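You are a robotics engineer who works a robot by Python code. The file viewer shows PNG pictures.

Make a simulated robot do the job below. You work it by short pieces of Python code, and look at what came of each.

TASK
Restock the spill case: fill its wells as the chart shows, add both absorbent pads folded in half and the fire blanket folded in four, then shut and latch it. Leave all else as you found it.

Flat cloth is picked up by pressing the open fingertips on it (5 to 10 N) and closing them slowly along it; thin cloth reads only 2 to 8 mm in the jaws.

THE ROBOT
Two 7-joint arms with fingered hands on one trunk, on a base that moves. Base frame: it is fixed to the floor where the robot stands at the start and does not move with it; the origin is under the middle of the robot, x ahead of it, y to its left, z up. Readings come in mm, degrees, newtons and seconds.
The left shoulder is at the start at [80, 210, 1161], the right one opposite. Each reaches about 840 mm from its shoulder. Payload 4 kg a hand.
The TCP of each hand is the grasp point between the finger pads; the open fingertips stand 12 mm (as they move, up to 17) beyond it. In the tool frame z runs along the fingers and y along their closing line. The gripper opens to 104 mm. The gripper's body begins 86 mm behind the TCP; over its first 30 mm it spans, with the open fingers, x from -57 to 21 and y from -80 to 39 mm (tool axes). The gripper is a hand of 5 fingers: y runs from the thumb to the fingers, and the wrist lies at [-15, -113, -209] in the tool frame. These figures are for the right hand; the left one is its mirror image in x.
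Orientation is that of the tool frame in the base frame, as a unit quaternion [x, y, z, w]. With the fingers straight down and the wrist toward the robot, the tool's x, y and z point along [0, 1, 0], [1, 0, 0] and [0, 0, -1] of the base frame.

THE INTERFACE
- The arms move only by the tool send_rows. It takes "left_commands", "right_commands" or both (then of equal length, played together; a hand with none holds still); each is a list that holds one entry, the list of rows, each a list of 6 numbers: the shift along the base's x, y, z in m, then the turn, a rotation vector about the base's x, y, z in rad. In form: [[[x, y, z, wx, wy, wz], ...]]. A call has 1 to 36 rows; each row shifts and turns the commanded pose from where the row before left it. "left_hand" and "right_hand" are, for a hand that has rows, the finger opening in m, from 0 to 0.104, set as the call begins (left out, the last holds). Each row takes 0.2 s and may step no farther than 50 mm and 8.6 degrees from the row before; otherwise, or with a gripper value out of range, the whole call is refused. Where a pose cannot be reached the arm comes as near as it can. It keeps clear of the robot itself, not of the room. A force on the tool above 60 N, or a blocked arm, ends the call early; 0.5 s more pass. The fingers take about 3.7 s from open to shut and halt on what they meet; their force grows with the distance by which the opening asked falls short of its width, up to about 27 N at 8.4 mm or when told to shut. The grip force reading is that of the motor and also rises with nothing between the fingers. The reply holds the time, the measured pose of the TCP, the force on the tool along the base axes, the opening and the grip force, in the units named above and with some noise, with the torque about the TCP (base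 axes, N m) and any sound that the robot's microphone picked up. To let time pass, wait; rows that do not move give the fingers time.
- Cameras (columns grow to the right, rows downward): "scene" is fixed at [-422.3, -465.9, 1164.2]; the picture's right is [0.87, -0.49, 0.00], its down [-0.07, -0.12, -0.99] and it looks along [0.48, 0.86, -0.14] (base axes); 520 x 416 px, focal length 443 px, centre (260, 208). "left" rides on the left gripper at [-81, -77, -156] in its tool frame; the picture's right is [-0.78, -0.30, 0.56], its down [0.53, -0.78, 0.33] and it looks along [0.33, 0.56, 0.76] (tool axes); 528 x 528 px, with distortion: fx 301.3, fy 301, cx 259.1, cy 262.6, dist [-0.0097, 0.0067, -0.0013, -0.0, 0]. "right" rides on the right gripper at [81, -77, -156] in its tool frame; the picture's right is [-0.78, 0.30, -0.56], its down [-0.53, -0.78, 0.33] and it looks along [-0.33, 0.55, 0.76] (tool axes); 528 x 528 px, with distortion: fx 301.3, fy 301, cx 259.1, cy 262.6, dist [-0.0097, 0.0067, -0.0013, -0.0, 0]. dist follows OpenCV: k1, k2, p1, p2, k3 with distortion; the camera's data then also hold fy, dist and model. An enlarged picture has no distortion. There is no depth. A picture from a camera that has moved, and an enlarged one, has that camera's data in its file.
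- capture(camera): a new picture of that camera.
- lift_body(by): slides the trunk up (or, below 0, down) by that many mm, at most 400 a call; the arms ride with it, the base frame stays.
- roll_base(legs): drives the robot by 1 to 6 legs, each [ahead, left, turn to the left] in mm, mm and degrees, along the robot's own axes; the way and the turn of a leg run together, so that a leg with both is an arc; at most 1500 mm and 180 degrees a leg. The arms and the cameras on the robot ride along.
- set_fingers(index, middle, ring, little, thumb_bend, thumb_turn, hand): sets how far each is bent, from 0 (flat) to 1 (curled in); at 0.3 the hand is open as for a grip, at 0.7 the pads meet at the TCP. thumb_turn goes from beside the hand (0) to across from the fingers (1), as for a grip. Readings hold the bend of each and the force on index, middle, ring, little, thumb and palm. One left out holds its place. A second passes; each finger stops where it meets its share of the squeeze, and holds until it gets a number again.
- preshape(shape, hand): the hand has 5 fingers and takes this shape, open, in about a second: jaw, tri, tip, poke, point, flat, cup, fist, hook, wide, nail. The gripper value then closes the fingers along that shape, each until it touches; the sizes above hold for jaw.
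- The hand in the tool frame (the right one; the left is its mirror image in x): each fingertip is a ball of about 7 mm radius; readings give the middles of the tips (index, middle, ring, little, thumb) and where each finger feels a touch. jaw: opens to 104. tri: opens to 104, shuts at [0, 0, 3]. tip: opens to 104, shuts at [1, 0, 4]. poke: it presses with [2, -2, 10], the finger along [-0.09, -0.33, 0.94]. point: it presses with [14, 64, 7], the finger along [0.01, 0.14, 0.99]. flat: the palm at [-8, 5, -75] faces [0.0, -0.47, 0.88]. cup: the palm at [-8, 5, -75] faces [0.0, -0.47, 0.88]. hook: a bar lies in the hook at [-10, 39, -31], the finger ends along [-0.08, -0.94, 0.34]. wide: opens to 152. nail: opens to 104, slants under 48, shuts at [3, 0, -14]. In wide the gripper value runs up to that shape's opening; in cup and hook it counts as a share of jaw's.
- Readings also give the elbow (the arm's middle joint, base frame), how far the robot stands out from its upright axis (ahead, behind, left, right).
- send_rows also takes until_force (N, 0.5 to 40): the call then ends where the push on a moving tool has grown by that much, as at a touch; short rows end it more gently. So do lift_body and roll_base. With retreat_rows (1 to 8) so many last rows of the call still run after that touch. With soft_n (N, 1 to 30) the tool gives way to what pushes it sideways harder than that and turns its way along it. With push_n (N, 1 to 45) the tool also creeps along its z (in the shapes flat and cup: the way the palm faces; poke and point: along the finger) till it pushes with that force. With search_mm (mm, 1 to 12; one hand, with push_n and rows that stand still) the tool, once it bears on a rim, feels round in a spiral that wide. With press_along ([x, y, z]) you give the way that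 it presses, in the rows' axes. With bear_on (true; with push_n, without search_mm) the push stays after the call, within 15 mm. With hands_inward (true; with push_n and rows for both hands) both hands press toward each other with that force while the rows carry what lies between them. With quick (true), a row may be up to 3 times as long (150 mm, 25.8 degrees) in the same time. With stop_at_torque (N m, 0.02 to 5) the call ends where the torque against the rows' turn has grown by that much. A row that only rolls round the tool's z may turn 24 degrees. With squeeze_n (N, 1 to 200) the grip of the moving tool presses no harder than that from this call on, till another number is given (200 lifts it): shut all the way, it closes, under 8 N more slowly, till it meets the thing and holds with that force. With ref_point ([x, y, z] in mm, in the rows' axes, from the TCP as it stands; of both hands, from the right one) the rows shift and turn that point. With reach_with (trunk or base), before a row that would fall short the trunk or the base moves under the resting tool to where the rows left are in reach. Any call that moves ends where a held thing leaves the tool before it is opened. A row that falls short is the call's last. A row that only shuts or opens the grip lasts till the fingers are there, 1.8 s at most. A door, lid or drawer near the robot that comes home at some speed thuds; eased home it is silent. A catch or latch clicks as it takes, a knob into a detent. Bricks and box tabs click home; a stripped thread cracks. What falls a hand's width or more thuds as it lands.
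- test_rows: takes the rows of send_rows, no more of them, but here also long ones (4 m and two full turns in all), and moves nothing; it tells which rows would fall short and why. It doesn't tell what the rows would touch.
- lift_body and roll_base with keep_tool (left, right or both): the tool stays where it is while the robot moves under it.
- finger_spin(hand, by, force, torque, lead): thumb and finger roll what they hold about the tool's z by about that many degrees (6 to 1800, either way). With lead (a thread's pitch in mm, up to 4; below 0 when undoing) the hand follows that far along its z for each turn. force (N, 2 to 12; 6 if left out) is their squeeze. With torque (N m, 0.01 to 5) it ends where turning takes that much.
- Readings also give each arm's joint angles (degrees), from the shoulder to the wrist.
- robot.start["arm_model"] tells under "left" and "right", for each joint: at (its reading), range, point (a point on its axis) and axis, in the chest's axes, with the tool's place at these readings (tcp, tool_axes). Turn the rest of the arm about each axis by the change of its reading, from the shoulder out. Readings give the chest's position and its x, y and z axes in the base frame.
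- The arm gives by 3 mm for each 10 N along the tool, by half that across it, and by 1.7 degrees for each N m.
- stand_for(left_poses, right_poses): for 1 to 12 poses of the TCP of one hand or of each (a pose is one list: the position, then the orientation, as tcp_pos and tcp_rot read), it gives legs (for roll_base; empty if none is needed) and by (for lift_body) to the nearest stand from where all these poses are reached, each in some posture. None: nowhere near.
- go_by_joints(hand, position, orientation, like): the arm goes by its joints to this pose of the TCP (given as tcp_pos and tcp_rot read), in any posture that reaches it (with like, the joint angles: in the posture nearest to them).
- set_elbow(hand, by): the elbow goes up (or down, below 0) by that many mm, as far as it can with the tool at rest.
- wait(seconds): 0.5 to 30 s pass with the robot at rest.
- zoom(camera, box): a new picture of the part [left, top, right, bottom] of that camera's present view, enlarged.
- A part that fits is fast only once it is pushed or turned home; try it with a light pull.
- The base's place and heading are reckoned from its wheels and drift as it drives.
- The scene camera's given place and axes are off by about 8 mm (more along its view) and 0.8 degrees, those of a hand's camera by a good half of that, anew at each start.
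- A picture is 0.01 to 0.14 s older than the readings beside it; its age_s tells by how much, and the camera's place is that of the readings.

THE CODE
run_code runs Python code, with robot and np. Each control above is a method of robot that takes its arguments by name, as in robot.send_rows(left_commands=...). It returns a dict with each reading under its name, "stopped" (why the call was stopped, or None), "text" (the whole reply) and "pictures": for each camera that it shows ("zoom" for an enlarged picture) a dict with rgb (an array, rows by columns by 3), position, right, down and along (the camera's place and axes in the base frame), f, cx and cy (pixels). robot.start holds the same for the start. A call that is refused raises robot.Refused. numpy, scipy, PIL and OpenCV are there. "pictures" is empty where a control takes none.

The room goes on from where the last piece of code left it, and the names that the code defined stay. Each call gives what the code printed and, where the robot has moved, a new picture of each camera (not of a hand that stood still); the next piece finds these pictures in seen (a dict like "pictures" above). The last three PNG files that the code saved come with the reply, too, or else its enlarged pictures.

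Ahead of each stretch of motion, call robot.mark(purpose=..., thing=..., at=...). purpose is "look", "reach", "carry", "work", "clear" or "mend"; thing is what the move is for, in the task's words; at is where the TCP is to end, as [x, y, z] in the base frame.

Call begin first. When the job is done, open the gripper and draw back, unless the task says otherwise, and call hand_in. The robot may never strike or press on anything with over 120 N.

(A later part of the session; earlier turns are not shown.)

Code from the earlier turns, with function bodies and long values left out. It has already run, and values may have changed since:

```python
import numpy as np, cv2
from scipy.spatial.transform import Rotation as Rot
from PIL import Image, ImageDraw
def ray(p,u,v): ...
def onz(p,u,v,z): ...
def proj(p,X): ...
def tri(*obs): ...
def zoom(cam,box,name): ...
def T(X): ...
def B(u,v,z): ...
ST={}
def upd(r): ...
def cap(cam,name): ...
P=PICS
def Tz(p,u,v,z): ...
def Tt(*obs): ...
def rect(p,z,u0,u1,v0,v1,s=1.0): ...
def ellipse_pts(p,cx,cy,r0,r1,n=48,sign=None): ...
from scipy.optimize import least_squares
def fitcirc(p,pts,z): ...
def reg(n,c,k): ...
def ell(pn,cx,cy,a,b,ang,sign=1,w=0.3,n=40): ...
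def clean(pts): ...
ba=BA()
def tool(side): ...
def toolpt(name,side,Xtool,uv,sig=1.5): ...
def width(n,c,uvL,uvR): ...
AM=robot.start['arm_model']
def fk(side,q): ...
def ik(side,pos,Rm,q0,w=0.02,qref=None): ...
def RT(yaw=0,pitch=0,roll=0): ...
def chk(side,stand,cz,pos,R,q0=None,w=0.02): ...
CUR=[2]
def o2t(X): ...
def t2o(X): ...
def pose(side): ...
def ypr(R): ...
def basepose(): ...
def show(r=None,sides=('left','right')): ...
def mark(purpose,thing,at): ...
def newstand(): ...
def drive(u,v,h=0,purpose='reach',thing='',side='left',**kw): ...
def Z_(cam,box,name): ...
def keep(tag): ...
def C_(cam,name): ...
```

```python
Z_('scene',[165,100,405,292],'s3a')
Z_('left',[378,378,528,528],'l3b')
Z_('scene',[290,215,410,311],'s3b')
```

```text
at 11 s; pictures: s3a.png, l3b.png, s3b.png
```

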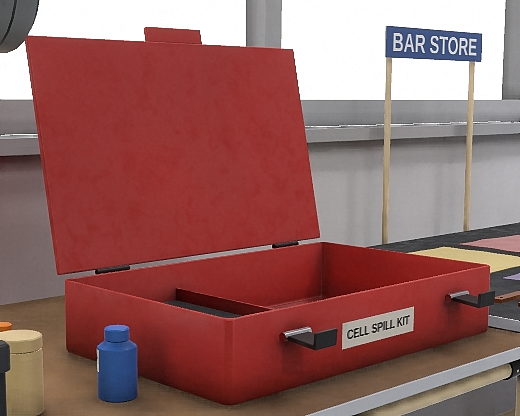

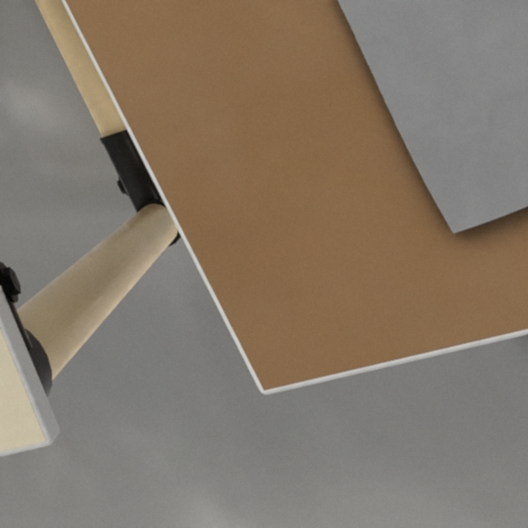

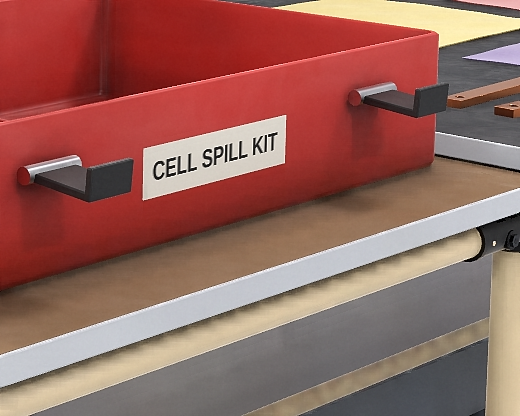

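```python
ba.point('tan2',('l3a',154,92),('r3a',99,211),('l2b',397,82))
ba.point('green2',('l3a',177,399),('l2b',363,253))
ba.point('gRL',('l3a',334,369),('l2a',154,201))
ba.point('gRR',('r3b',98,283),('l2a',352,54),('l2c',78,248))
ba.point('yRL',('r3b',149,293));ba.point('yRR',('r3b',527,455))
ba.point('tRL',('left3',273,133),('right3',78,121),('l2b',388,62),sig=1.5)
ba.point('white',('right3',335,518),sig=2)
ba.edge('l3b',[(270,393),(527,333)],1)
ba.extra.append(lambda p:np.array([(p['tRL'][2]-p['zt'][0])/1]+[(p[k][2]-p['zt'][0]-5.5)/1.5 for k in('gRL','gRR')]+[(p['tan2'][2]-p['tan'][2])/0.5,(p['green2'][2]-p['green'][2])/0.5]))
print(ba.solve())
np.set_printoptions(precision=2, suppress=True)
for k in ba.par: print(k,ba.par[k],ba.sd[k])
np.set_printoptions(precision=1, suppress=True)
print([(a,b,round(c,1)) for a,b,c in ba.res(ba.par,True) if c>0.8])
show()
print('gFL',ba.onz('l3b',(454,233),797),'tFL',ba.onz('l3b',(264,393),792))
print('thick',ba.onplane('s2c',[(341,255),(341,275)],1,ba.par['gFR'][1]),ba.onplane('s2d',[(469,141),(469,156)],1,ba.par['yFR'][1]))
print('green widths',width('l3a',ba.par['green2'],(153,405),(207,398)),width('l3a',ba.par['green2'],(175,465),(256,430)))
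```

```text
26.747280718128692
cam_left [ 2.53 -2.46 -5.18  0.57  0.69 -0.06] [1.08 1.08 1.75 0.12 0.13 0.14]
cam_right [-0.79 -1.14  0.58 -0.2   0.14 -0.19] [1.28 1.18 1.97 0.21 0.24 0.18]
cam_scene [-2.58 -0.55 -5.02  0.19  0.33  0.15] [6.34 6.06 6.16 0.28 0.27 0.25]
stS [   0.   -376.21   12.19] [0.01 3.05 0.25]
st1 [  -0.68 -373.47    9.91] [2.97 1.59 0.26]
st2 [  -1.37 -373.56    8.77] [3.4  1.53 0.25]
zt [792.89] [3.57]
w_tanL [321.74 377.48 843.77  30.14] [2.35 2.25 2.93 0.28]
w_tanR [412.52 377.42 843.81  30.05] [2.52 2.35 2.94 0.24]
w_greenM [321.54 281.54 843.77  22.17] [2.21 1.75 2.94 0.24]
w_blue [412.34 281.53 843.77  25.93] [2.37 1.87 2.94 0.19]
w_orange [366.81 212.95 843.77  12.95] [2.15 1.47 2.92 0.14]
w_white [321.32 145.31 843.77  17.61] [2.11 1.15 2.94 0.23]
w_greenF [412.01 145.26 843.74  22.04] [2.25 1.28 2.93 0.19]
tcorner [867.64  -0.16 792.79] [5.33 0.94 3.69]
bcorner [914.1  -10.62 797.66] [10.66  3.71  7.07]
yRR [  4.18 391.42 798.63] [2.66 3.1  3.67]
yRL [-281.44  389.18  798.7 ] [3.77 2.66 3.73]
yFL [-282.49   22.76  798.33] [3.44 1.37 3.8 ]
yFR [ -0.24  25.68 798.56] [2.66 1.46 3.81]
gFR [-330.37   17.08  798.47] [3.7  1.5  3.79]
white [ 37.27 396.02 880.7 ] [2.71 3.38 3.66]
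orange [ 97.38 341.2  878.81] [2.88 3.71 4.34]
blue [182.74 208.01 882.86] [2.83 2.33 3.77]
tan [ 58.71 238.99 887.69] [2.41 2.1  3.29]
green [-222.07  516.09  887.01] [3.75 4.16 3.42]
divR [475.32 436.58 862.03] [4.76 4.94 4.66]
st3 [  -7.86 -368.34    9.04] [5.48 3.39 0.29]
tan2 [-597.45  549.38  887.77] [5.38 3.1  3.27]
green2 [-662.59  372.77  886.98] [5.66 2.69 3.42]
gRL [-593.82  395.8   798.88] [5.4  2.78 3.75]
gRR [-308.5   384.07  797.36] [3.85 2.72 3.63]
tRL [-696.5   803.95  792.97] [6.22 4.96 3.69]
[('s0c', 'bcorner', 1.0), ('l2c', 'green', 1.0), ('l3a', 'tan2', 1.2)]
t 10.6 base [-348.2 -122.     2.4] chest z 1260.8
left [-708.8  164.5 1160. ] ypr [ 2.6 -0.2 -0.1] F [1.1 0.9 0.9] w 103.7 gf 0.0 ff [0.0, 0.0, 0.0, 0.0, 0.1, 0.1]
    q [-87.1, -66.7, 144.1, 130.4, 86.5, -112.3, 20.8] elbow [-827.2  -89.2 1127. ]
right [-381.9  472.6 1176.9] ypr [ 2.6 -0.  -0.2] F [-0.4 -0.7  0.4] w 103.7 gf 0.1 ff [0.1, 0.0, 0.1, 0.0, 0.0, 0.0]
    q [4.6, 88.2, -59.3, 71.2, 44.4, -97.8, 52.3] elbow [-113.7  265.1 1241. ]
gFL [-616.2   30.7  797. ] tFL [-700.6    0.   792. ]
thick [[-330.2   17.1  798.4]
 [-330.4   17.1  794.5]] [[  1.1  25.7 799.3]
 [  1.   25.7 794.1]]
green widths (array([-9.9, 11.2]), np.float64(21.123756912840662)) (array([-21.3,  20.6]), np.float64(41.987280255962006))
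at 11 s; pictures: none, as the robot has not moved
```

```python
from scipy.spatial.transform import Slerp
from scipy.ndimage import gaussian_filter1d
def dense(side,wps,blend=25,start=None):
    p0,R0=start or pose(side);ps=[p0];Rs=[R0]
    for w in wps:
        if isinstance(w,tuple) and len(w)==2: ps.append(np.array(w[0],float));Rs.append(w[1])
        else: ps.append(np.array(w,float));Rs.append(Rs[-1])
    ps=np.array(ps);rr=Rot.from_matrix(np.array(Rs))
    L=np.maximum(np.linalg.norm(np.diff(ps,axis=0),axis=1),np.degrees((rr[1:]*rr[:-1].inv()).magnitude())*5.5)+1e-3
    s=np.r_[0,np.cumsum(L)];n=max(int(s[-1]),20)+1;ss=np.linspace(0,s[-1],n)
    X=np.c_[[np.interp(ss,s,ps[:,i]) for i in range(3)]].T
    q=Slerp(s,rr)(np.clip(ss,0,s[-1]));Q=q.as_quat()
    for i in range(1,n):
        if Q[i]@Q[i-1]<0: Q[i]*=-1
    Y=np.c_[X,Q]
    if blend and len(wps)>1:
        sg=blend/2/(s[-1]/(n-1));m=min(int(4*sg)+1,n-1)
        Yp=np.vstack([2*Y[0]-Y[m:0:-1],Y,2*Y[-1]-Y[-2:-m-2:-1]]);Y2=gaussian_filter1d(Yp,sg,axis=0,mode='nearest')[m:m+n]
        Y2[0]=Y[0];Y2[-1]=Y[-1];Y=Y2
    return Y,s[-1]
def prof(n,e=2.0):
    w=np.minimum(1,np.minimum(np.arange(n)+0.8,n-np.arange(n)-0.3)/e) if n>2 else np.ones(n)
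    return np.r_[0,np.cumsum(w)]/w.sum()
def nrows(L,step):
    n=max(1,int(np.ceil(L/step)))
    while np.diff(prof(n)).max()*L>step: n+=1
    return n
def rows_from(Y,n,fr=None):
    fr=prof(n) if fr is None else fr
    t=fr*(len(Y)-1);Yi=np.c_[[np.interp(t,np.arange(len(Y)),Y[:,i]) for i in range(7)]].T
    A,_=ba.Rs(CUR[0]);r=Rot.from_quat(Yi[:,3:])
    dp=np.diff(Yi[:,:3],axis=0)@A/1000;dw=(r[1:]*r[:-1].inv()).as_rotvec()@A
    return np.c_[dp,dw].tolist()
def plan(left=None,right=None,step=40,blend=25,n=None):
    D={s:dense(s,w,blend) for s,w in (('left',left),('right',right)) if w is not None}
    n=n or max(nrows(L,step) for Y,L in D.values())
    return {s:rows_from(Y,n) for s,(Y,L) in D.items()}
def send(rw,lh=None,rh=None,hold=0,quiet=False,**kw):
    rw={s:list(r)+[[0]*6]*hold for s,r in rw.items()};n=len(next(iter(rw.values())))
    for i in range(0,n,36):
        a={s+'_commands':[r[i:i+36]] for s,r in rw.items()}
        if lh is not None and i==0: a['left_hand']=lh/1000
        if rh is not None and i==0: a['right_hand']=rh/1000
        r=robot.send_rows(**a,**kw);upd(r)
        if r.get('stopped'): break
    if not quiet: show(r,sides=tuple(rw))
    return r
def move(left=None,right=None,step=40,blend=25,n=None,**kw):
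    return send(plan(left,right,step,blend,n),**kw)
def test(left=None,right=None,step=40,blend=25):
    rw=plan(left,right,step,blend);r=robot.test_rows(**{s+'_commands':[x[:36]] for s,x in rw.items()});print(len(next(iter(rw.values()))),'rows:',r['text'][:900])
def quat_o(R):
    A,_=ba.Rs(CUR[0]);return Rot.from_matrix(A.T@R).as_quat().tolist()
def armpts(side,q):
    b=basepose();a=np.radians(90+b[2]);C=np.array([[np.cos(a),-np.sin(a),0],[np.sin(a),np.cos(a),0],[0,0,1]]);o=o2t(ST['chest position'])
    p,R,pts=fk(side,q);return C@p+o,C@R,[C@x+o for x in pts]
b=basepose();qg=chk('left',b,1260,[-600,530,990],RT(0));print(qg)
q0=np.array(ST['left_joint angles'])
for f in np.linspace(0,1,7):
    p,R,pts=armpts('left',q0+(qg[0]-q0)*f);print(p,ypr(R),'elbow',pts[3],'wrist',pts[5])
Z_('left',[60,370,218,528],'l3c')
```

```text
(array([ -9.8,  50.8,  25.6,  68.2, -10.2, -79.3, -17.3]), np.float64(0.002788893996966515), np.float64(35.67870115366138), array([-522.7,  165.2, 1057.5]))
[-706.6  163.8 1162.3] [2.4 0.1 0.1] elbow [-828.1  -87.1 1128. ] wrist [-716.4   49.5 1371.5]
[-748.6  162.4 1051.4] [ 16.5 -11.  -15.8] elbow [-757.8 -132.3 1049. ] wrist [-796.2   71.5 1266.7]
[-721.3  159.8  921.8] [ 21.2 -22.9 -26.7] elbow [-666.4 -136.2  992.9] wrist [-809.2   88.9 1132. ]
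[-634.9  195.8  831. ] [ 16.1 -28.9 -34.7] elbow [-578.7  -94.7  964.4] wrist [-755.4  139.8 1029. ]
[-550.5  286.   812.3] [  7.4 -24.8 -35.8] elbow [-517.5  -16.6  965.8] wrist [-679.3  233.7 1006.2]
[-530.   411.1  867.2] [  1.8 -13.3 -24.3] elbow [-498.1   79.2  997.7] wrist [-627.6  339.9 1072.9]
[-601.1  529.6  990.8] [-0. -0. -0.] elbow [-524.   167.6 1058.3] wrist [-616.1  416.2 1200.1]
at 11 s; pictures: l3c.png
```

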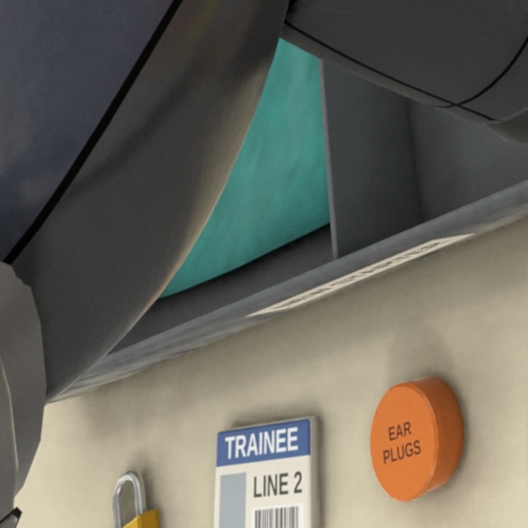

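```python
test(left=[([-640,350,1080],RT(0)),([-599,535,975],RT(0))])
test(right=[([-560,400,1050],RT(30)),([-662,372,940],RT(40)),([-662,372,860],RT(40))])
```

```text
13 rows: left hand would fall short: row 5, 6, 7, 8, 9, 10, 11, 12, 13 (row 5: joint 1, 2 at its end (1 is at the shoulder); short by 10.0 mm and 0.0 degrees; another posture of the arm reaches the last pose; with reach_with the robot looks for a place from which the rows are in reach)
left fingertips at the last pose, as now bent (base frame): [[-727.0, 857.0, 973.0], [-744.0, 855.0, 972.0], [-761.0, 853.0, 976.0], [-776.0, 848.0, 995.0], [-715.0, 740.0, 974.0]]
14 rows: every row is in reach
right fingertips at the last pose, as now bent (base frame): [[-808.0, 661.0, 858.0], [-798.0, 675.0, 857.0], [-787.0, 687.0, 861.0], [-776.0, 697.0, 880.0], [-716.0, 589.0, 858.0]]
at 11 s; pictures: scene
```

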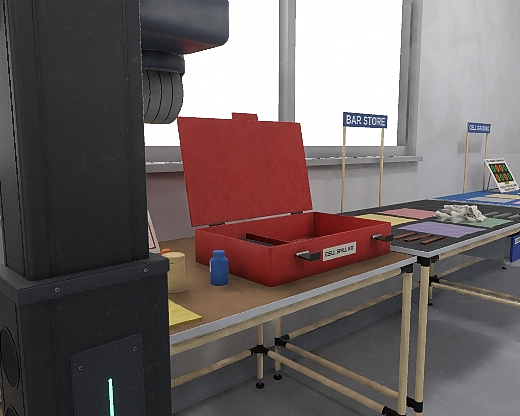

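```python
tgt=[-603,505,1030];qg=chk('left',basepose(),1260,tgt,RT(0));print(qg)
mark('reach','tan tub (dry granules)',tgt)
try:
    r=robot.go_by_joints(hand='left',position=t2o(tgt).tolist(),orientation=quat_o(RT(0)),like=[float(x) for x in qg[0]])
    show(r,('left',))
    r=robot.preshape(shape='tri',hand='left');show(r,('left',));print(ST['left_fingertips'],ST['left_bend'])
except robot.Refused as e: print('refused',e)
```

```text
(array([-17.7,  55.3,  38.7,  76.5, -19.2, -86.3, -24.9]), np.float64(0.0024428419611312955), np.float64(28.686200099675602), array([-485.1,  173.1, 1077.4]))
refused it found no way there; nothing moved
at 11 s; pictures: scene
```

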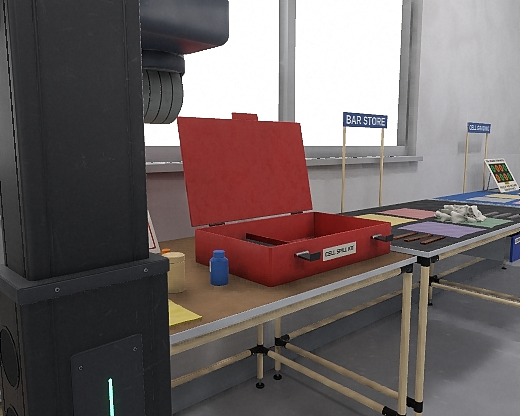

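```python
res=[]
b=basepose()
for tg in ([-660,200,1000],[-660,230,980],[-640,250,1000],[-640,280,1000],[-660,200,960],[-620,300,1000],[-680,230,1040]):
  for seed in ([-80,-20,80,120,20,-90,20],[-50,-5,50,120,10,-90,10],[-100,-10,100,120,10,-90,10],[-20,10,30,110,0,-90,0]):
    q,e,mg,el=chk('left',b,1260,tg,RT(0),seed,w=0.0005)
    if e>1: continue
    zs=[armpts('left',q0+(q-q0)*f)[0][2] for f in np.linspace(0,1,11)]
    print(tg,q,round(mg),'min z',round(min(zs)),el)
```

```text
[-660, 200, 1000] [-67.5 -36.8  92.1 136.3  44.6 -89.7   4.8] 11 min z 1001 [-714.1 -146.3 1019.8]
[-660, 200, 1000] [  -2.5    7.6   41.9  136.3   20.6 -112.3  -29.8] 3 min z 952 [-546.7  -27.7  961.2]
[-660, 200, 1000] [ -73.4  -18.5  104.9  136.3   35.6 -101.7   -9.3] 11 min z 1001 [-639.2 -100.4  974.4]
[-660, 200, 1000] [  -1.7    7.5   41.   136.3   20.7 -112.2  -29.6] 3 min z 952 [-547.2  -28.2  961.2]
[-660, 230, 980] [-73.7 -31.5  92.9 130.5  37.6 -88.2   2.7] 17 min z 981 [-701.2 -121.6 1004.1]
[-660, 230, 980] [  -7.6    7.    41.6  130.5   17.4 -104.7  -28.3] 10 min z 937 [-544.9  -32.3  961. ]
[-660, 230, 980] [-78.6 -17.6 103.9 130.5  30.7 -96.   -8.9] 17 min z 981 [-639.3  -92.1  973.2]
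[-660, 230, 980] [  -5.4    6.8   39.3  130.5   17.7 -104.6  -27.9] 10 min z 935 [-546.3  -33.4  960.8]
[-640, 250, 1000] [-86.4 -51.   92.1 130.3  43.6 -81.8  24.1] 15 min z 1001 [-789.3  -97.  1071.2]
[-640, 250, 1000] [ -12.2   14.    39.9  130.3   10.1 -108.8  -25.7] 6 min z 938 [-537.6    2.   965.8]
[-640, 250, 1000] [-92.5 -28.3 107.7 130.3  33.1 -96.1   6.1] 14 min z 1001 [-697.2  -71.4  993.7]
[-640, 250, 1000] [ -10.2   13.6   37.6  130.3   10.6 -108.7  -25.1] 6 min z 937 [-540.4    0.5  965.4]
[-640, 280, 1000] [-94.5 -50.3  96.9 124.8  42.5 -82.6  24.2] 13 min z 1001 [-790.1  -64.3 1067.5]
[-640, 280, 1000] [ -25.7   23.7   53.7  124.8    0.5 -107.4  -33.1] 8 min z 932 [-501.8   41.6  981.2]
[-640, 280, 1000] [-99.8 -34.7 109.3 124.8  34.6 -92.6  11.7] 7 min z 1001 [-726.7  -50.  1010.4]
[-640, 280, 1000] [ -10.7   18.3   35.7  124.8    6.8 -106.9  -25.2] 8 min z 926 [-537.1   23.7  970.8]
[-660, 200, 960] [-48.4 -23.   75.2 133.3  34.3 -87.8  -9.9] 14 min z 961 [-634.4 -151.2  986.2]
[-660, 200, 960] [-29.6  -9.1  63.4 133.3  27.6 -95.4 -22.5] 14 min z 953 [-569.9 -110.8  965.6]
[-660, 200, 960] [ -59.9   18.4  106.1  133.3   11.4 -104.4  -47.9] 11 min z 961 [-465.5  -15.3  977.6]
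[-660, 200, 960] [-10.   -5.5  45.8 133.3  25.3 -97.3 -26.3] 14 min z 939 [-551.6  -97.   963.2]
[-620, 300, 1000] [-104.9  -42.3  104.9  122.4   35.4  -89.    22. ] 2 min z 1001 [-757.8  -28.6 1035.6]
[-620, 300, 1000] [ -31.6   26.6   54.6  122.4   -4.7 -104.7  -31.3] 10 min z 926 [-485.3   47.2  987.1]
[-620, 300, 1000] [-105.8  -40.3  106.7  122.4   34.3  -90.2   20.3] 1 min z 1001 [-749.2  -27.4 1028.5]
[-620, 300, 1000] [  -5.1   18.3   22.8  122.4    5.8 -104.5  -18. ] 10 min z 917 [-548.6   23.5  970.1]
[-680, 230, 1040] [-79.9 -62.1 100.2 130.4  60.6 -80.3  20. ] 4 min z 1041 [-813.  -129.1 1117.2]
[-680, 230, 1040] [  61.4   24.   -27.5  130.4   34.6 -114.3  -10.1] 1 min z 956 [-659.2  -14.1  979.5]
[-680, 230, 1040] [-87.3 -43.  114.  130.4  51.6 -97.    8.9] 17 min z 1041 [-756.3  -88.7 1035.8]
[-680, 230, 1040] [  60.9   23.9  -26.9  130.4   34.4 -114.5  -10.3] 1 min z 956 [-658.2  -13.2  979.3]
at 11 s; pictures: none, as the robot has not moved
```

```python
tgt=[-655,225,985];qg=chk('left',basepose(),1260,tgt,RT(0),[-20,5,55,130,17,-104,-28],w=0.0005);print(qg)
mark('reach','tan tub (dry granules)',[-599,535,965])
try:
    r=robot.go_by_joints(hand='left',position=t2o(tgt).tolist(),orientation=quat_o(RT(0)),like=[float(x) for x in qg[0]])
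    show(r,('left',))
    test(left=[([-599,535,965],RT(0))])
except robot.Refused as e: print('refused',e)
```

```text
(array([ -16.9,    8. ,   51.1,  132.1,   16.2, -106.4,  -29. ]), np.float64(5.1274689610069574e-05), np.float64(8.587949888512384), array([-537.7,  -28.4,  961.7]))
stopped: None
t 14.4 base [-348.2 -122.     2.4] chest z 1260.9
left [-655.  225.  985.] ypr [ 0.  -0.2 -0.2] F [-2.2  1.  -0.7] w 103.7 gf 0.1 ff [0.0, 0.1, 0.0, 0.0, 0.0, 0.0]
    q [-19.8, 8.6, 53.9, 132.4, 15.6, -106.8, -29.3] elbow [-535.5  -25.2  963. ]
10 rows: every row is in reach
left fingertips at the last pose, as now bent (base frame): [[-729.0, 858.0, 962.0], [-746.0, 856.0, 961.0], [-763.0, 854.0, 965.0], [-777.0, 849.0, 984.0], [-716.0, 741.0, 963.0]]
at 14 s; pictures: scene, left
```

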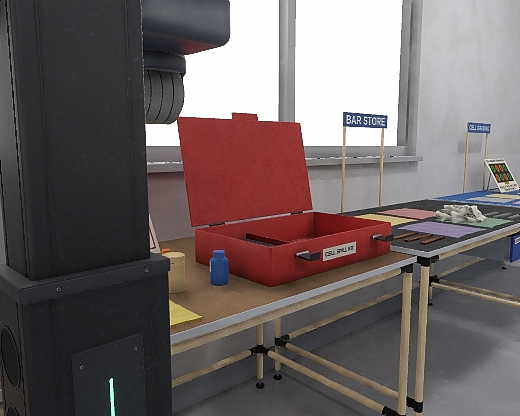

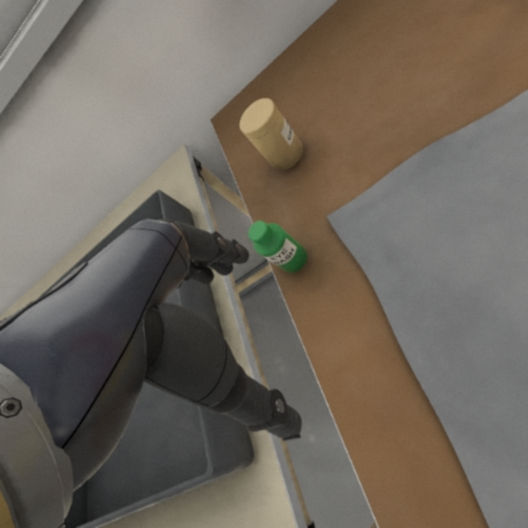

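```python
keep('4')
Z_('left',[210,85,400,275],'l4a')
r=robot.preshape(shape='tri',hand='left');upd(r);print(ST['left_fingertips'],ST['left_bend'])
move(left=[([-599,540,945],RT(0))],lh=90)
print(ST['left_fingertips'])
print(ba.proj('l4a',[ba.par[k] for k in('tan2','green2','gRL','tRL')]))
```

```text
[[-8.4, 58.4, 2.5], [8.8, 58.8, 3.4], [24.4, -7.6, -52.4], [36.9, -9.3, -55.8], [0.2, -58.5, 1.9]] [0.31, 0.3, 0.93, 0.93, 0.3, 0.97]
stopped: None
  >> ["left joints allow a turn about the tool's z of: [70.0, -90.0]"]
t 17.8 base [-348.1 -122.     2.4] chest z 1260.6
left [-598.7  540.2  944.9] ypr [-0.1  0.   0.3] F [1.  2.  0.3] w 89.7 gf 0.0 ff [0.0, 0.0, 0.0, 0.0, 0.0, 0.0]
    q [-14.3, 50.1, 34.7, 63.5, -14.4, -71.1, -20.8] elbow [-505.   160.3 1056. ]
[[-8.4, 51.6, 3.8], [9.4, 52.3, 3.8], [25.4, -6.6, -56.3], [37.3, -7.7, -61.7], [-0.4, -52.8, 3.1]]
[[130.1  87.8]
 [135.4 405.7]
 [327.8 367.8]
 [  5.6  96.7]]
at 18 s; pictures: scene, left, l4a.png
```

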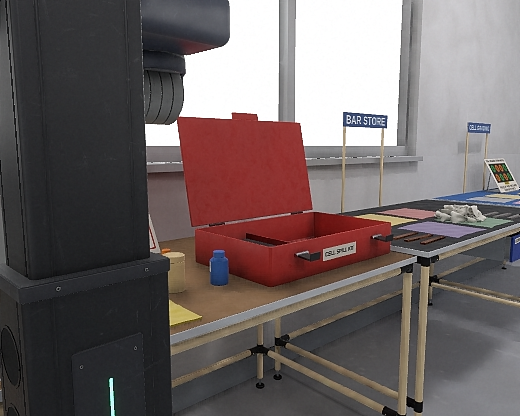

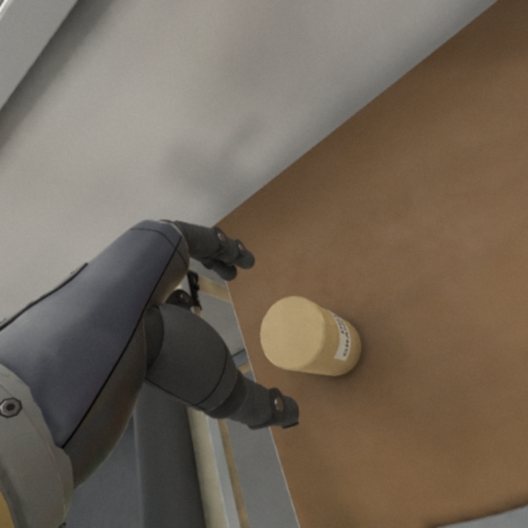

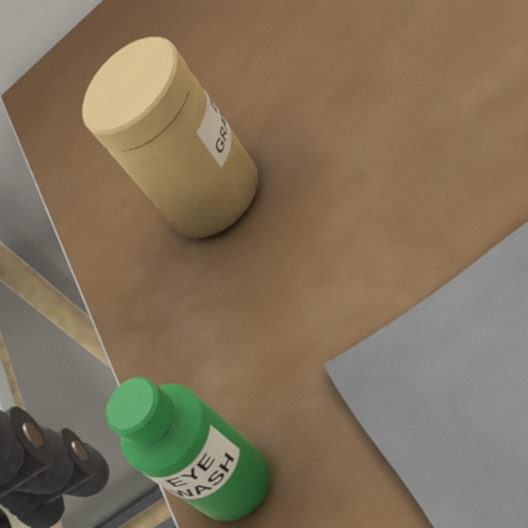

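```python
keep('5')
Z_('left',[245,265,380,400],'l5a')
Z_('right',[0,80,264,344],'r5a')
print(ba.proj('l5a',ba.par['tan2']))
```

```text
[183.5 241.9]
at 18 s; pictures: l5a.png, r5a.png
```

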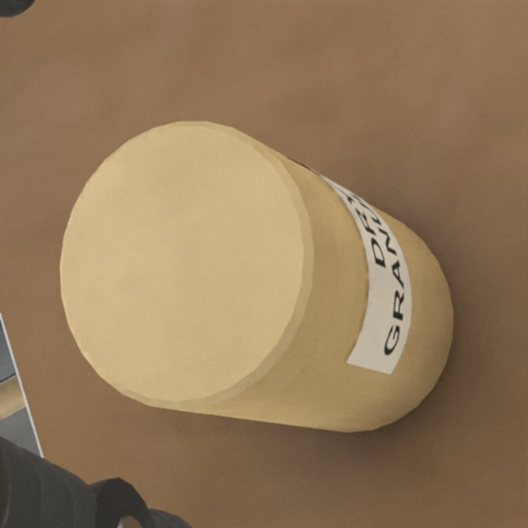

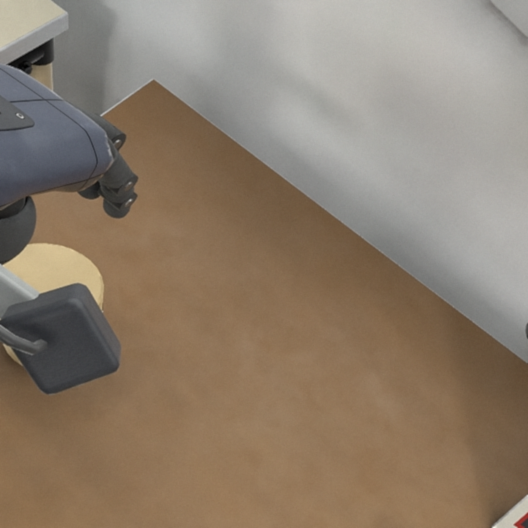

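```python
def overlay(n,circs=(),pts=(),name=None,lines=()):
    im=P[n]['rgb'].copy();t=np.linspace(0,2*np.pi,90)
    for c in circs:
        q=ba.proj(n,np.c_[c[0]+c[3]*np.cos(t),c[1]+c[3]*np.sin(t),c[2]+0*t])
        for x,y in q[::2]:
            if np.isfinite(x): cv2.circle(im,(int(round(x)),int(round(y))),1,(255,0,255),-1)
    for X in pts:
        q=ba.proj(n,X)
        if np.isfinite(q).all(): cv2.drawMarker(im,(int(round(q[0])),int(round(q[1]))),(0,255,255),cv2.MARKER_CROSS,9,1)
    for a,b_ in lines:
        q=ba.proj(n,np.linspace(a,b_,40))
        for x,y in q:
            if np.isfinite(x): cv2.circle(im,(int(round(x)),int(round(y))),1,(0,255,255),-1)
    Image.fromarray(im).save((name or 'ov_'+n)+'.png');return im
top=[(61,270),(70,212),(105,159),(150,129),(240,139),(280,180),(299,230),(303,270),(289,325),(259,366),(220,392),(175,403),(130,394),(90,358),(66,310)]
ba.circle('tan2c','l5a',top,init=list(ba.par['tan2'])+[27.5],sig=0.4)
ba.extra.append(lambda p:(p['tan2c'][:3]-p['tan2'])/0.2)
ba.point('tan2',('l4a',129,86));ba.point('green2',('l4a',131,404));ba.point('gRL',('l4a',325,365));ba.point('tRL',('l4a',2,96),('r5a',154,79))
print(ba.solve())
def rep(keys=None):
    np.set_printoptions(precision=2, suppress=True)
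    for k in keys or ba.par: print(k,ba.par[k],ba.sd.get(k))
    np.set_printoptions(precision=1, suppress=True)
    print([(a,b,round(c,1)) for a,b,c in ba.res(ba.par,True) if c>0.9])
rep(['cam_left','cam_right','st3','zt','tan2','tan2c','green2']);show()
c=ba.par['tan2c'];overlay('l5a',[c,[c[0],c[1],ba.par['zt'][0]+2,28.7]]);
```

```text
32.44322442364524
cam_left [ 3.18 -3.33 -6.53  0.49  0.58 -0.24] [0.91 0.93 1.55 0.1  0.08 0.09]
cam_right [-0.84 -0.98 -1.63 -0.09  0.01 -0.3 ] [1.24 1.16 1.59 0.19 0.19 0.15]
st3 [  -3.64 -372.21    9.29] [4.64 2.7  0.25]
zt [798.62] [2.01]
tan2 [-589.52  544.24  892.99] [3.29 1.19 1.69]
tan2c [-589.55  544.23  892.99   27.74] [3.31 1.16 1.7  0.24]
green2 [-654.61  370.22  891.64] [3.43 2.13 2.45]
[('s0c', 'bcorner', 1.2), ('l2c', 'green', 1.0), ('l3a', 'tan2', 1.1), ('r3a', 'tan2', 1.0), ('left3', 'tRL', 1.0)]
t 17.8 base [-342.8 -124.4    2.1] chest z 1260.6
left [-590.4  539.   944.9] ypr [-0.3  0.   0.3] F [1.  2.  0.3] w 89.7 gf 0.0 ff [0.0, 0.0, 0.0, 0.0, 0.0, 0.0]
    q [-14.3, 50.1, 34.7, 63.5, -14.4, -71.1, -20.8] elbow [-498.4  158.7 1056. ]
right [-372.9  470.4 1177.1] ypr [ 2.3 -0.  -0.1] F [-0.6 -1.5  0.1] w 103.7 gf 0.0 ff [0.0, 0.1, 0.0, 0.0, 0.1, 0.0]
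    q [4.6, 88.3, -59.2, 71.5, 44.4, -98.1, 52.5] elbow [-106.6  261.7 1242. ]
at 18 s; pictures: ov_l5a.png
```

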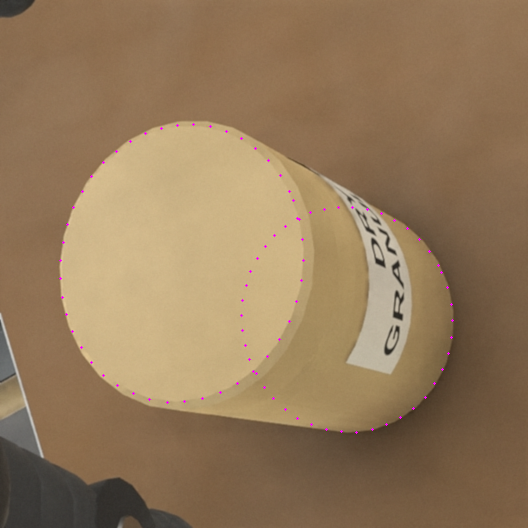

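```python
c=ba.par['tan2'];tg=[c[0],c[1],c[2]-11]
mark('reach','tan tub (dry granules)',tg)
move(left=[([c[0],c[1],c[2]+25],RT(0)),(tg,RT(0))],step=22,lh=76,blend=12,quiet=True)
r=send({'left':[[0]*6]},lh=0,squeeze_n=20)
print(ST['left_fingertips']);print(r['text'])
```

```text
stopped: None
  >> ['left_mean force: [1.33, 2.16, -0.26]', 'left_touch: [[-8.4, 24.3, 3.2], [8.6, 24.7, 2.6], -, -, [-0.2, -32.8, 2.1]]', 'right_mean force: [-0.25, -1.53, 0.1]', "left joints allow a turn about the tool's z of: [60.0, -80.0]"]
t 21.7 base [-342.9 -124.4    2.1] chest z 1260.6
left [-589.4  543.6  882.6] ypr [ 0.1  0.2 -0.1] F [ 1.7  2.1 -0.4] w 46.7 gf 20.4 ff [10.0, 9.8, 0.1, 0.0, 19.4, 0.0]
    q [-13.3, 46.4, 35.2, 56.4, -12.4, -61.0, -20.4] elbow [-505.4  146.6 1042. ]
[[-8.9, 27.4, 4.3], [8.0, 27.9, 4.3], [25.0, -7.8, -60.9], [35.5, -7.4, -67.1], [-1.0, -37.3, 2.9]]
t: 21.7
left_tcp_pos: [-726.0, 809.2, 882.6]
left_tcp_rot: [-0.082, 0.997, 0.002, 0.001]
left_force: [1.3, 2.3, -0.4]
left_mean force: [1.33, 2.16, -0.26]
left_ft_torque: [-0.26, 0.21, 0.08]
left_gripper_width: 46.7
left_gripper_force: 20.4
left_shape: tri
left_bend: [0.54, 0.54, 0.99, 1.0, 0.51, 1.0]
left_finger forces: [10.0, 9.8, 0.1, 0.0, 19.4, 0.0]
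left_fingertips: [[-8.9, 27.4, 4.3], [8.0, 27.9, 4.3], [25.0, -7.8, -60.9], [35.5, -7.4, -67.1], [-1.0, -37.3, 2.9]]
left_touch: [[-8.4, 24.3, 3.2], [8.6, 24.7, 2.6], -, -, [-0.2, -32.8, 2.1]]
left_joint angles: [-13.3, 46.4, 35.2, 56.4, -12.4, -61.0, -20.4]
left_elbow: [-579.0, 431.0, 1042.0]
right_tcp_pos: [-500.5, 772.1, 1176.9]
right_tcp_rot: [-0.101, 0.995, 0.0, 0.001]
right_force: [-0.3, -1.5, 0.1]
right_mean force: [-0.25, -1.53, 0.1]
right_ft_torque: [0.04, -0.07, -0.04]
right_gripper_width: 103.7
right_gripper_force: 0.1
right_shape: jaw
right_bend: [0.3, 0.3, 0.3, 0.3, 0.3, 0.97]
right_finger forces: [0.0, 0.0, 0.0, 0.0, 0.1, 0.0]
right_fingertips: [[6.2, 59.3, 2.8], [-11.0, 59.0, 3.2], [-28.0, 58.5, -0.6], [-43.2, 57.2, -18.9], [0.7, -59.1, 1.6]]
right_joint angles: [4.6, 88.3, -59.2, 71.4, 44.4, -98.0, 52.4]
right_elbow: [-204.0, 609.0, 1242.0]
left joints allow a turn about the tool's z of: [60.0, -80.0]
trunk travel left (down, up): [-636.0, 204.0]
robot x, y, heading: [-374.8, 189.8, 101.4]
stands out: [740.0, 270.0, 290.0, 320.0]
chest position: [-375.3, 193.5, 1260.6]
chest axes: [[-0.2015, 0.9795, -0.0035], [-0.9795, -0.2015, -0.0003], [-0.001, 0.0034, 1.0]]
at 22 s; pictures: scene, left
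```

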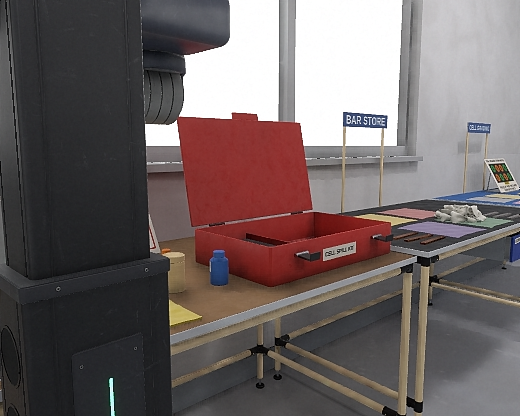

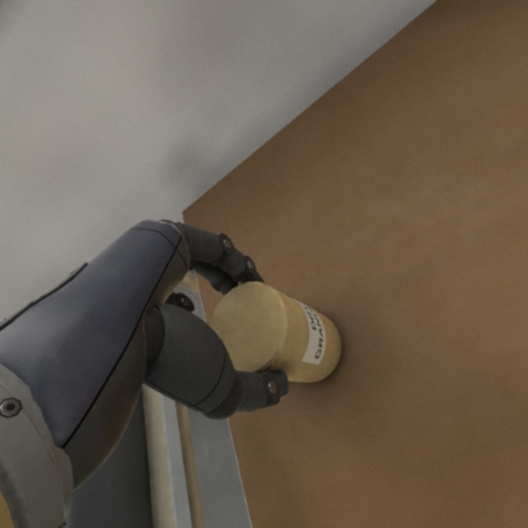

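```python
keep('6')
Z_('left',[200,260,350,410],'l6a')
c=ba.par['tan2c'];overlay('l6a',[c,[c[0],c[1],ba.par['zt'][0]+2,28.7]]);
def touchc(side):
    t=np.array([x for x in ST[side+'_touch'] if isinstance(x,(list,tuple))],float)
    A=np.c_[2*t[:,:2],np.ones(len(t))];s=np.linalg.lstsq(A,(t[:,:2]**2).sum(1),rcond=None)[0]
    return s[:2],np.sqrt(s[2]+s[:2]@s[:2]),t[:,2].mean()
print(ST['left_touch'],touchc('left'))
```

```text
[[-8.4, 24.3, 3.2], [8.6, 24.7, 2.6], None, None, [-0.2, -32.8, 2.1]] (array([ 0.8, -3.5]), np.float64(29.29228007121845), np.float64(2.6333333333333333))
at 22 s; pictures: l6a.png, ov_l6a.png
```

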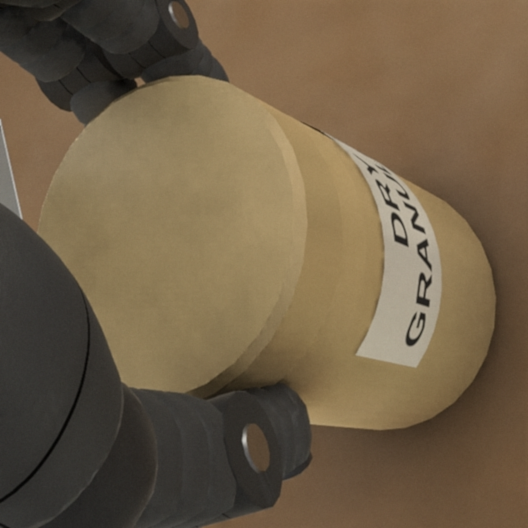

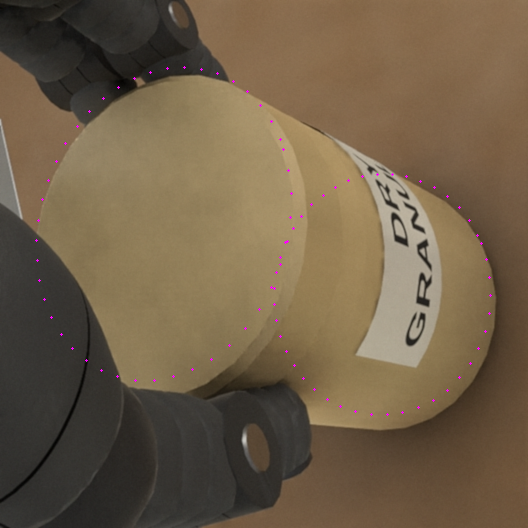

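```python
g=ba.par['green2']
pl=pose('left')[0]
wl=[[pl[0],pl[1],985],[-640,380,1015],([-735,125,1010],RT(10))]
wr=[([-500,410,1080],RT(20)),([g[0]+6,g[1]-6,945],RT(35))]
test(left=wl);test(right=wr+[([g[0],g[1],865],RT(35))])
```

```text
16 rows: every row is in reach
left fingertips at the last pose, as now bent (base frame): [[-803.0, 402.0, 1006.0], [-819.0, 397.0, 1006.0], [-824.0, 358.0, 1071.0], [-834.0, 354.0, 1077.0], [-790.0, 338.0, 1007.0]]
13 rows: right hand would fall short: row 7, 8, 9, 10, 11, 12, 13 (row 7: the arm would meet the other arm; short by 39.0 mm and 3.0 degrees; the last pose is in reach with the trunk moved by -250.0 mm; with reach_with the robot looks for a place from which the rows are in reach)
right fingertips at the last pose, as now bent (base frame): [[-807.0, 664.0, 863.0], [-795.0, 676.0, 862.0], [-783.0, 688.0, 866.0], [-771.0, 697.0, 885.0], [-721.0, 584.0, 864.0]]
at 22 s; pictures: scene
```

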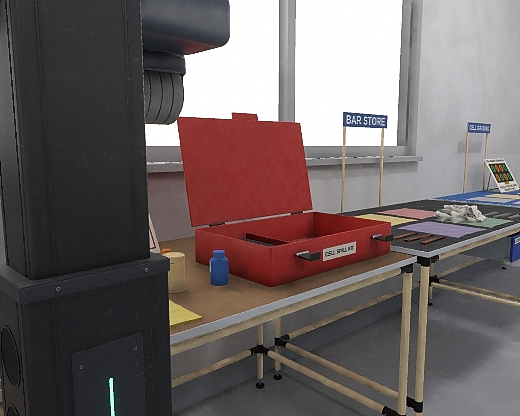

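```python
mark('carry','tan tub (dry granules)',wl[-1][0])
move(left=wl,blend=50)
print(touchc('left'))
test(right=wr+[([g[0],g[1],865],RT(35))])
```

```text
stopped: None
  >> ['left_touch: [[-8.8, 24.5, 2.8], [7.5, 23.1, 2.3], -, -, [-2.3, -32.1, 2.7]]', "left joints allow a turn about the tool's z of: [10.0, -30.0]"]
t 26.1 base [-342.8 -124.4    2.1] chest z 1260.5
left [-735.9  125.  1010.1] ypr [ 9.8  0.1 -0. ] F [ 1.   2.4 -2.8] w 46.4 gf 20.5 ff [10.4, 10.0, 0.0, 0.0, 19.5, 0.0]
    q [99.7, 11.6, -33.3, 135.6, 42.1, -115.4, -29.4] elbow [-596.2  -73.6  963. ]
(array([-3. , -3.5]), np.float64(28.601831877007662), np.float64(2.6))
13 rows: every row is in reach
right fingertips at the last pose, as now bent (base frame): [[-806.0, 664.0, 863.0], [-795.0, 677.0, 862.0], [-782.0, 688.0, 866.0], [-770.0, 697.0, 885.0], [-720.0, 584.0, 864.0]]
at 26 s; pictures: scene, left
```

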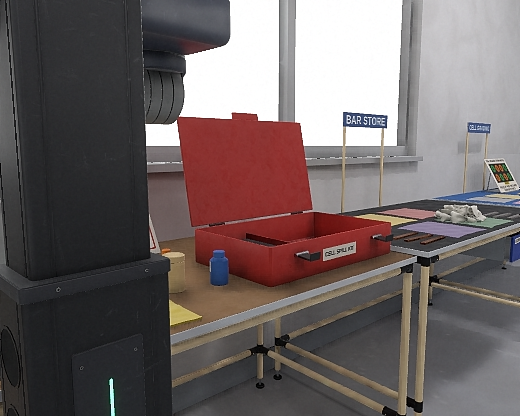

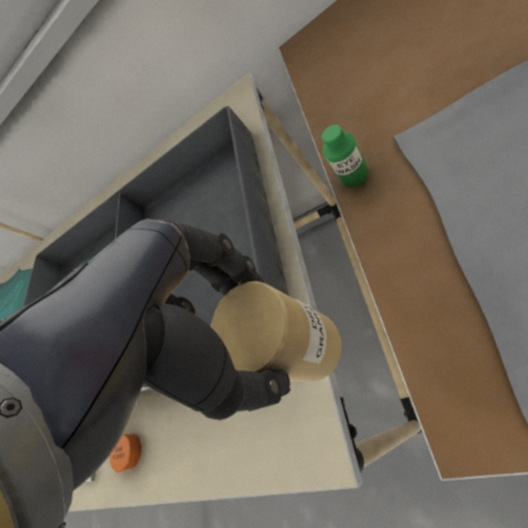

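```python
keep('7')
Z_('left',[270,40,440,210],'l7a')
mark('reach','green eye-wash bottle',[g[0],g[1],865])
upd(robot.preshape(shape='tri',hand='right'))
move(right=wr,blend=60,rh=68)
Z_('right',[150,270,300,420],'r8a')
Z_('left',[270,40,440,210],'l8a')
print(ba.proj('r8a',g),ba.proj('l7a',g))
```

```text
stopped: None
  >> ['left_touch: [[-7.5, 24.2, 3.4], [8.2, 23.8, 2.9], -, -, [-1.2, -31.5, 1.6]]', "right joints allow a turn about the tool's z of: [40.0, -60.0]"]
t 30.5 base [-342.8 -124.4    2.1] chest z 1261.1
right [-648.6  362.8  945.8] ypr [34.9 -0.2  0.2] F [-0.2 -1.3  1.2] w 68.0 gf 0.1 ff [0.0, 0.0, 0.0, 0.0, 0.0, 0.0]
    q [-31.5, 70.7, -70.2, 42.4, 37.4, -60.2, 45.6] elbow [-276.6  207.5 1156. ]
[264.5 177.9] [188.4 292.9]
at 31 s; pictures: scene, right, l7a.png, r8a.png, l8a.png
```

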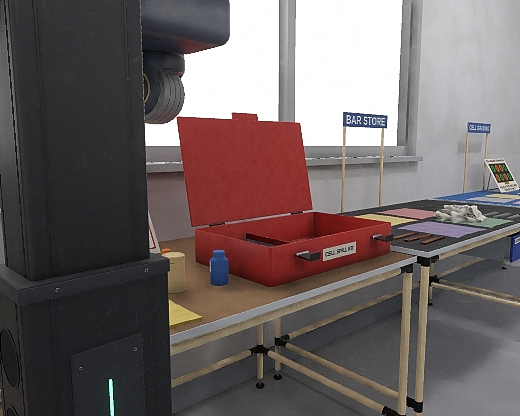

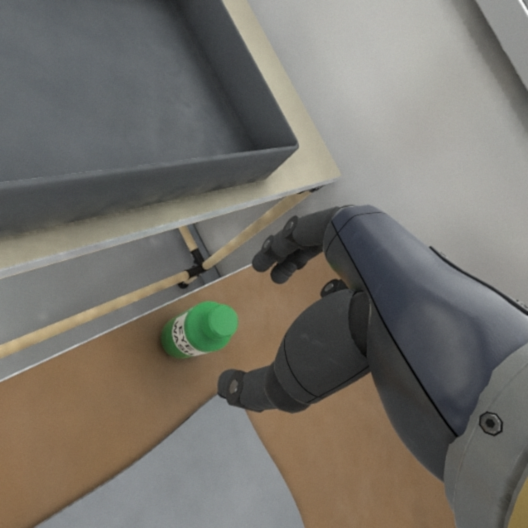

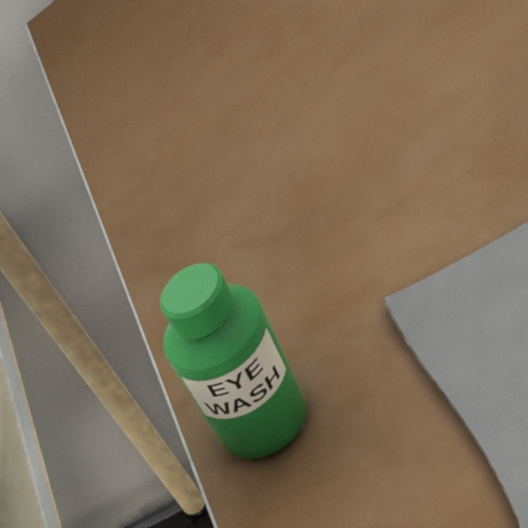

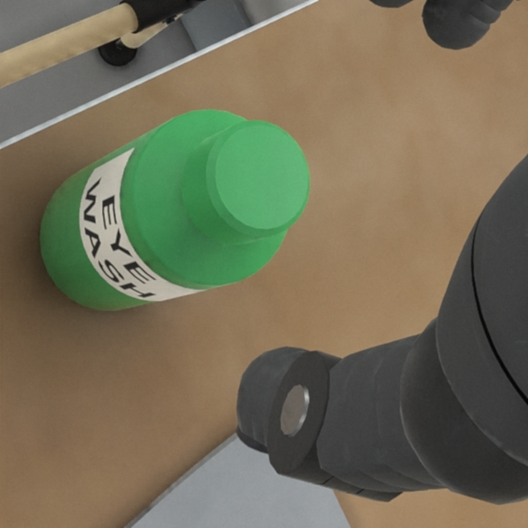

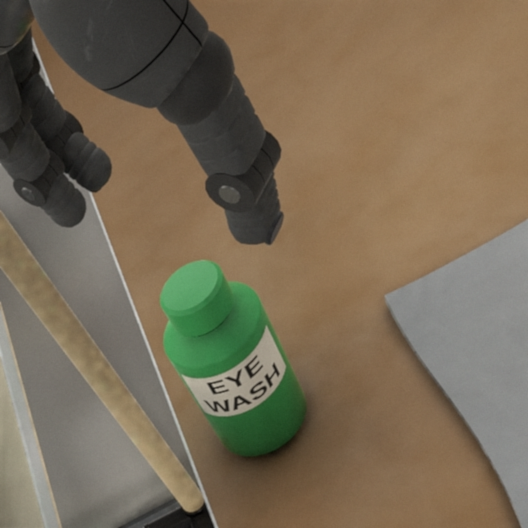

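```python
keep('8')
ba.point('green2',('r8a',262,176),sig=0.6);ba.point('green2',('l8a',190,287),('l7a',190,290),sig=1.0)
ba.point('gRL',('l8a',385,296),('r8a',236,433));ba.point('tRL',('l7a',28,22))
print(ba.solve());rep(['cam_left','cam_right','st3','zt','green2']);show()
g=ba.par['green2'];zt=ba.par['zt'][0]
overlay('r8a',[[g[0],g[1],g[2],10],[g[0],g[1],g[2]-22,21],[g[0],g[1],zt+2,21]]);
overlay('l8a',[[g[0],g[1],g[2],10],[g[0],g[1],g[2]-22,21],[g[0],g[1],zt+2,21]]);
```

```text
72.01161168593167
cam_left [ 3.07 -2.85 -6.34  0.47  0.63 -0.27] [0.87 0.8  1.52 0.09 0.08 0.09]
cam_right [ 0.32 -0.63 -0.91 -0.06 -0.18 -0.36] [0.98 1.11 1.55 0.18 0.15 0.14]
st3 [  -5.63 -373.77    9.45] [4.36 2.59 0.24]
zt [799.76] [1.91]
green2 [-654.61  370.69  891.33] [2.95 1.69 2.  ]
[('s0c', 'bcorner', 1.2), ('l2c', 'green', 1.1), ('l3a', 'tan2', 1.2), ('r5a', 'tRL', 1.3), ('l8a', 'green2', 1.0), ('l8a', 'gRL', 1.4), ('r8a', 'gRL', 17.1), ('l7a', 'tRL', 0.9)]
t 30.5 base [-344.1 -125.     1.9] chest z 1261.1
left [-736.8  125.4 1010. ] ypr [9.8 0.  0. ] F [ 0.5  2.  -2.6] w 46.4 gf 20.2 ff [10.4, 9.3, 0.0, 0.1, 19.3, 0.0]
    q [99.5, 11.4, -33.3, 135.6, 41.8, -115.4, -29.5] elbow [-596.2  -72.7  964. ]
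right [-648.5  363.   945.8] ypr [34.7 -0.2  0.2] F [-0.2 -1.3  1.2] w 68.0 gf 0.1 ff [0.0, 0.0, 0.0, 0.0, 0.0, 0.0]
    q [-31.5, 70.7, -70.2, 42.4, 37.4, -60.2, 45.6] elbow [-277.   206.7 1156. ]
at 31 s; pictures: ov_r8a.png, ov_l8a.png
```

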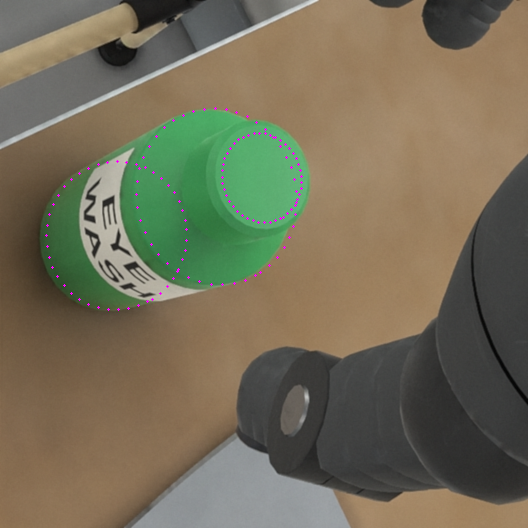

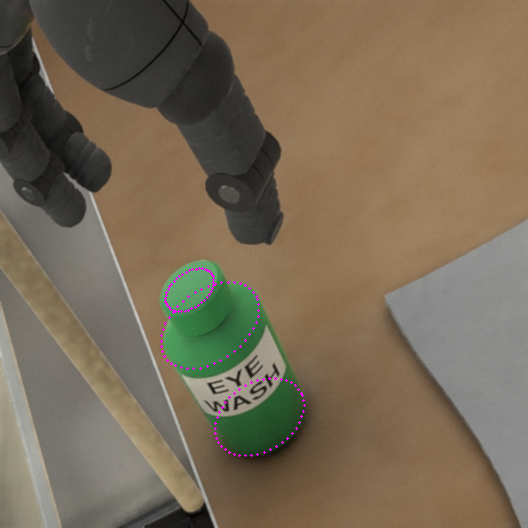

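```python
ba.obs=[o for o in ba.obs if not(o[1]=='r8a' and o[2]=='gRL')]
ba.solve();rep(['cam_left','cam_right','st3','zt','green2'])
g=ba.par['green2'];Rg=RT(35);tg=np.array([g[0],g[1],865.5])+Rg[:,1]*2
move(right=[([tg[0],tg[1],915],Rg),(tg,Rg)],step=22,rh=60,blend=12,quiet=True)
r=send({'right':[[0]*6]},rh=0,squeeze_n=18)
print(ST['right_fingertips'],touchc('right'))
Z_('right',[160,250,330,420],'r9a')
overlay('r9a',[[g[0],g[1],g[2],12],[g[0],g[1],g[2]-22,21],[g[0],g[1],zt+2,21]]);
```

```text
cam_left [ 2.84 -2.47 -5.79  0.55  0.59 -0.19] [0.87 0.8  1.52 0.09 0.08 0.09]
cam_right [-0.08 -0.85 -1.56 -0.14 -0.14 -0.21] [0.98 1.11 1.56 0.18 0.15 0.14]
st3 [  -2.09 -371.95    9.25] [4.37 2.62 0.24]
zt [799.33] [1.91]
green2 [-653.9   369.29  892.16] [2.95 1.67 2.  ]
[('s0c', 'bcorner', 1.2), ('l2c', 'green', 1.1), ('l3a', 'tan2', 1.3), ('r3a', 'tan2', 0.9), ('l3a', 'gRL', 1.0), ('r5a', 'tRL', 1.3), ('l7a', 'tRL', 1.0)]
stopped: None
  >> ['left_mean force: [0.22, 2.07, -2.57]', 'left_touch: [[-7.6, 23.6, 2.7], [7.8, 23.6, 1.7], -, -, [-1.1, -32.6, 1.6]]', 'right_mean force: [-0.68, -0.69, 1.98]', 'right_touch: [[7.3, 17.5, 3.9], [-7.2, 19.8, 4.4], -, -, [-0.5, -21.4, 2.5]]', "right joints allow a turn about the tool's z of: [20.0, -30.0]"]
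t 34.0 base [-341.4 -124.4    2.2] chest z 1261.1
right [-654.5  371.1  865.7] ypr [34.9  0.4 -0.2] F [-0.8 -0.7  2. ] w 31.5 gf 12.8 ff [5.6, 5.5, 0.0, 0.1, 12.4, 0.0]
    q [-38.7, 66.0, -69.3, 26.3, 35.4, -47.0, 43.9] elbow [-298.1  180.8 1133. ]
[[9.0, 21.5, 3.5], [-9.2, 23.5, 4.1], [-24.7, -7.0, -59.1], [-35.9, -7.8, -66.3], [0.1, -26.6, 3.6]] (array([-3. , -0.7]), np.float64(20.887809125512693), np.float64(3.6))
at 34 s; pictures: scene, right, r9a.png, ov_r9a.png
```

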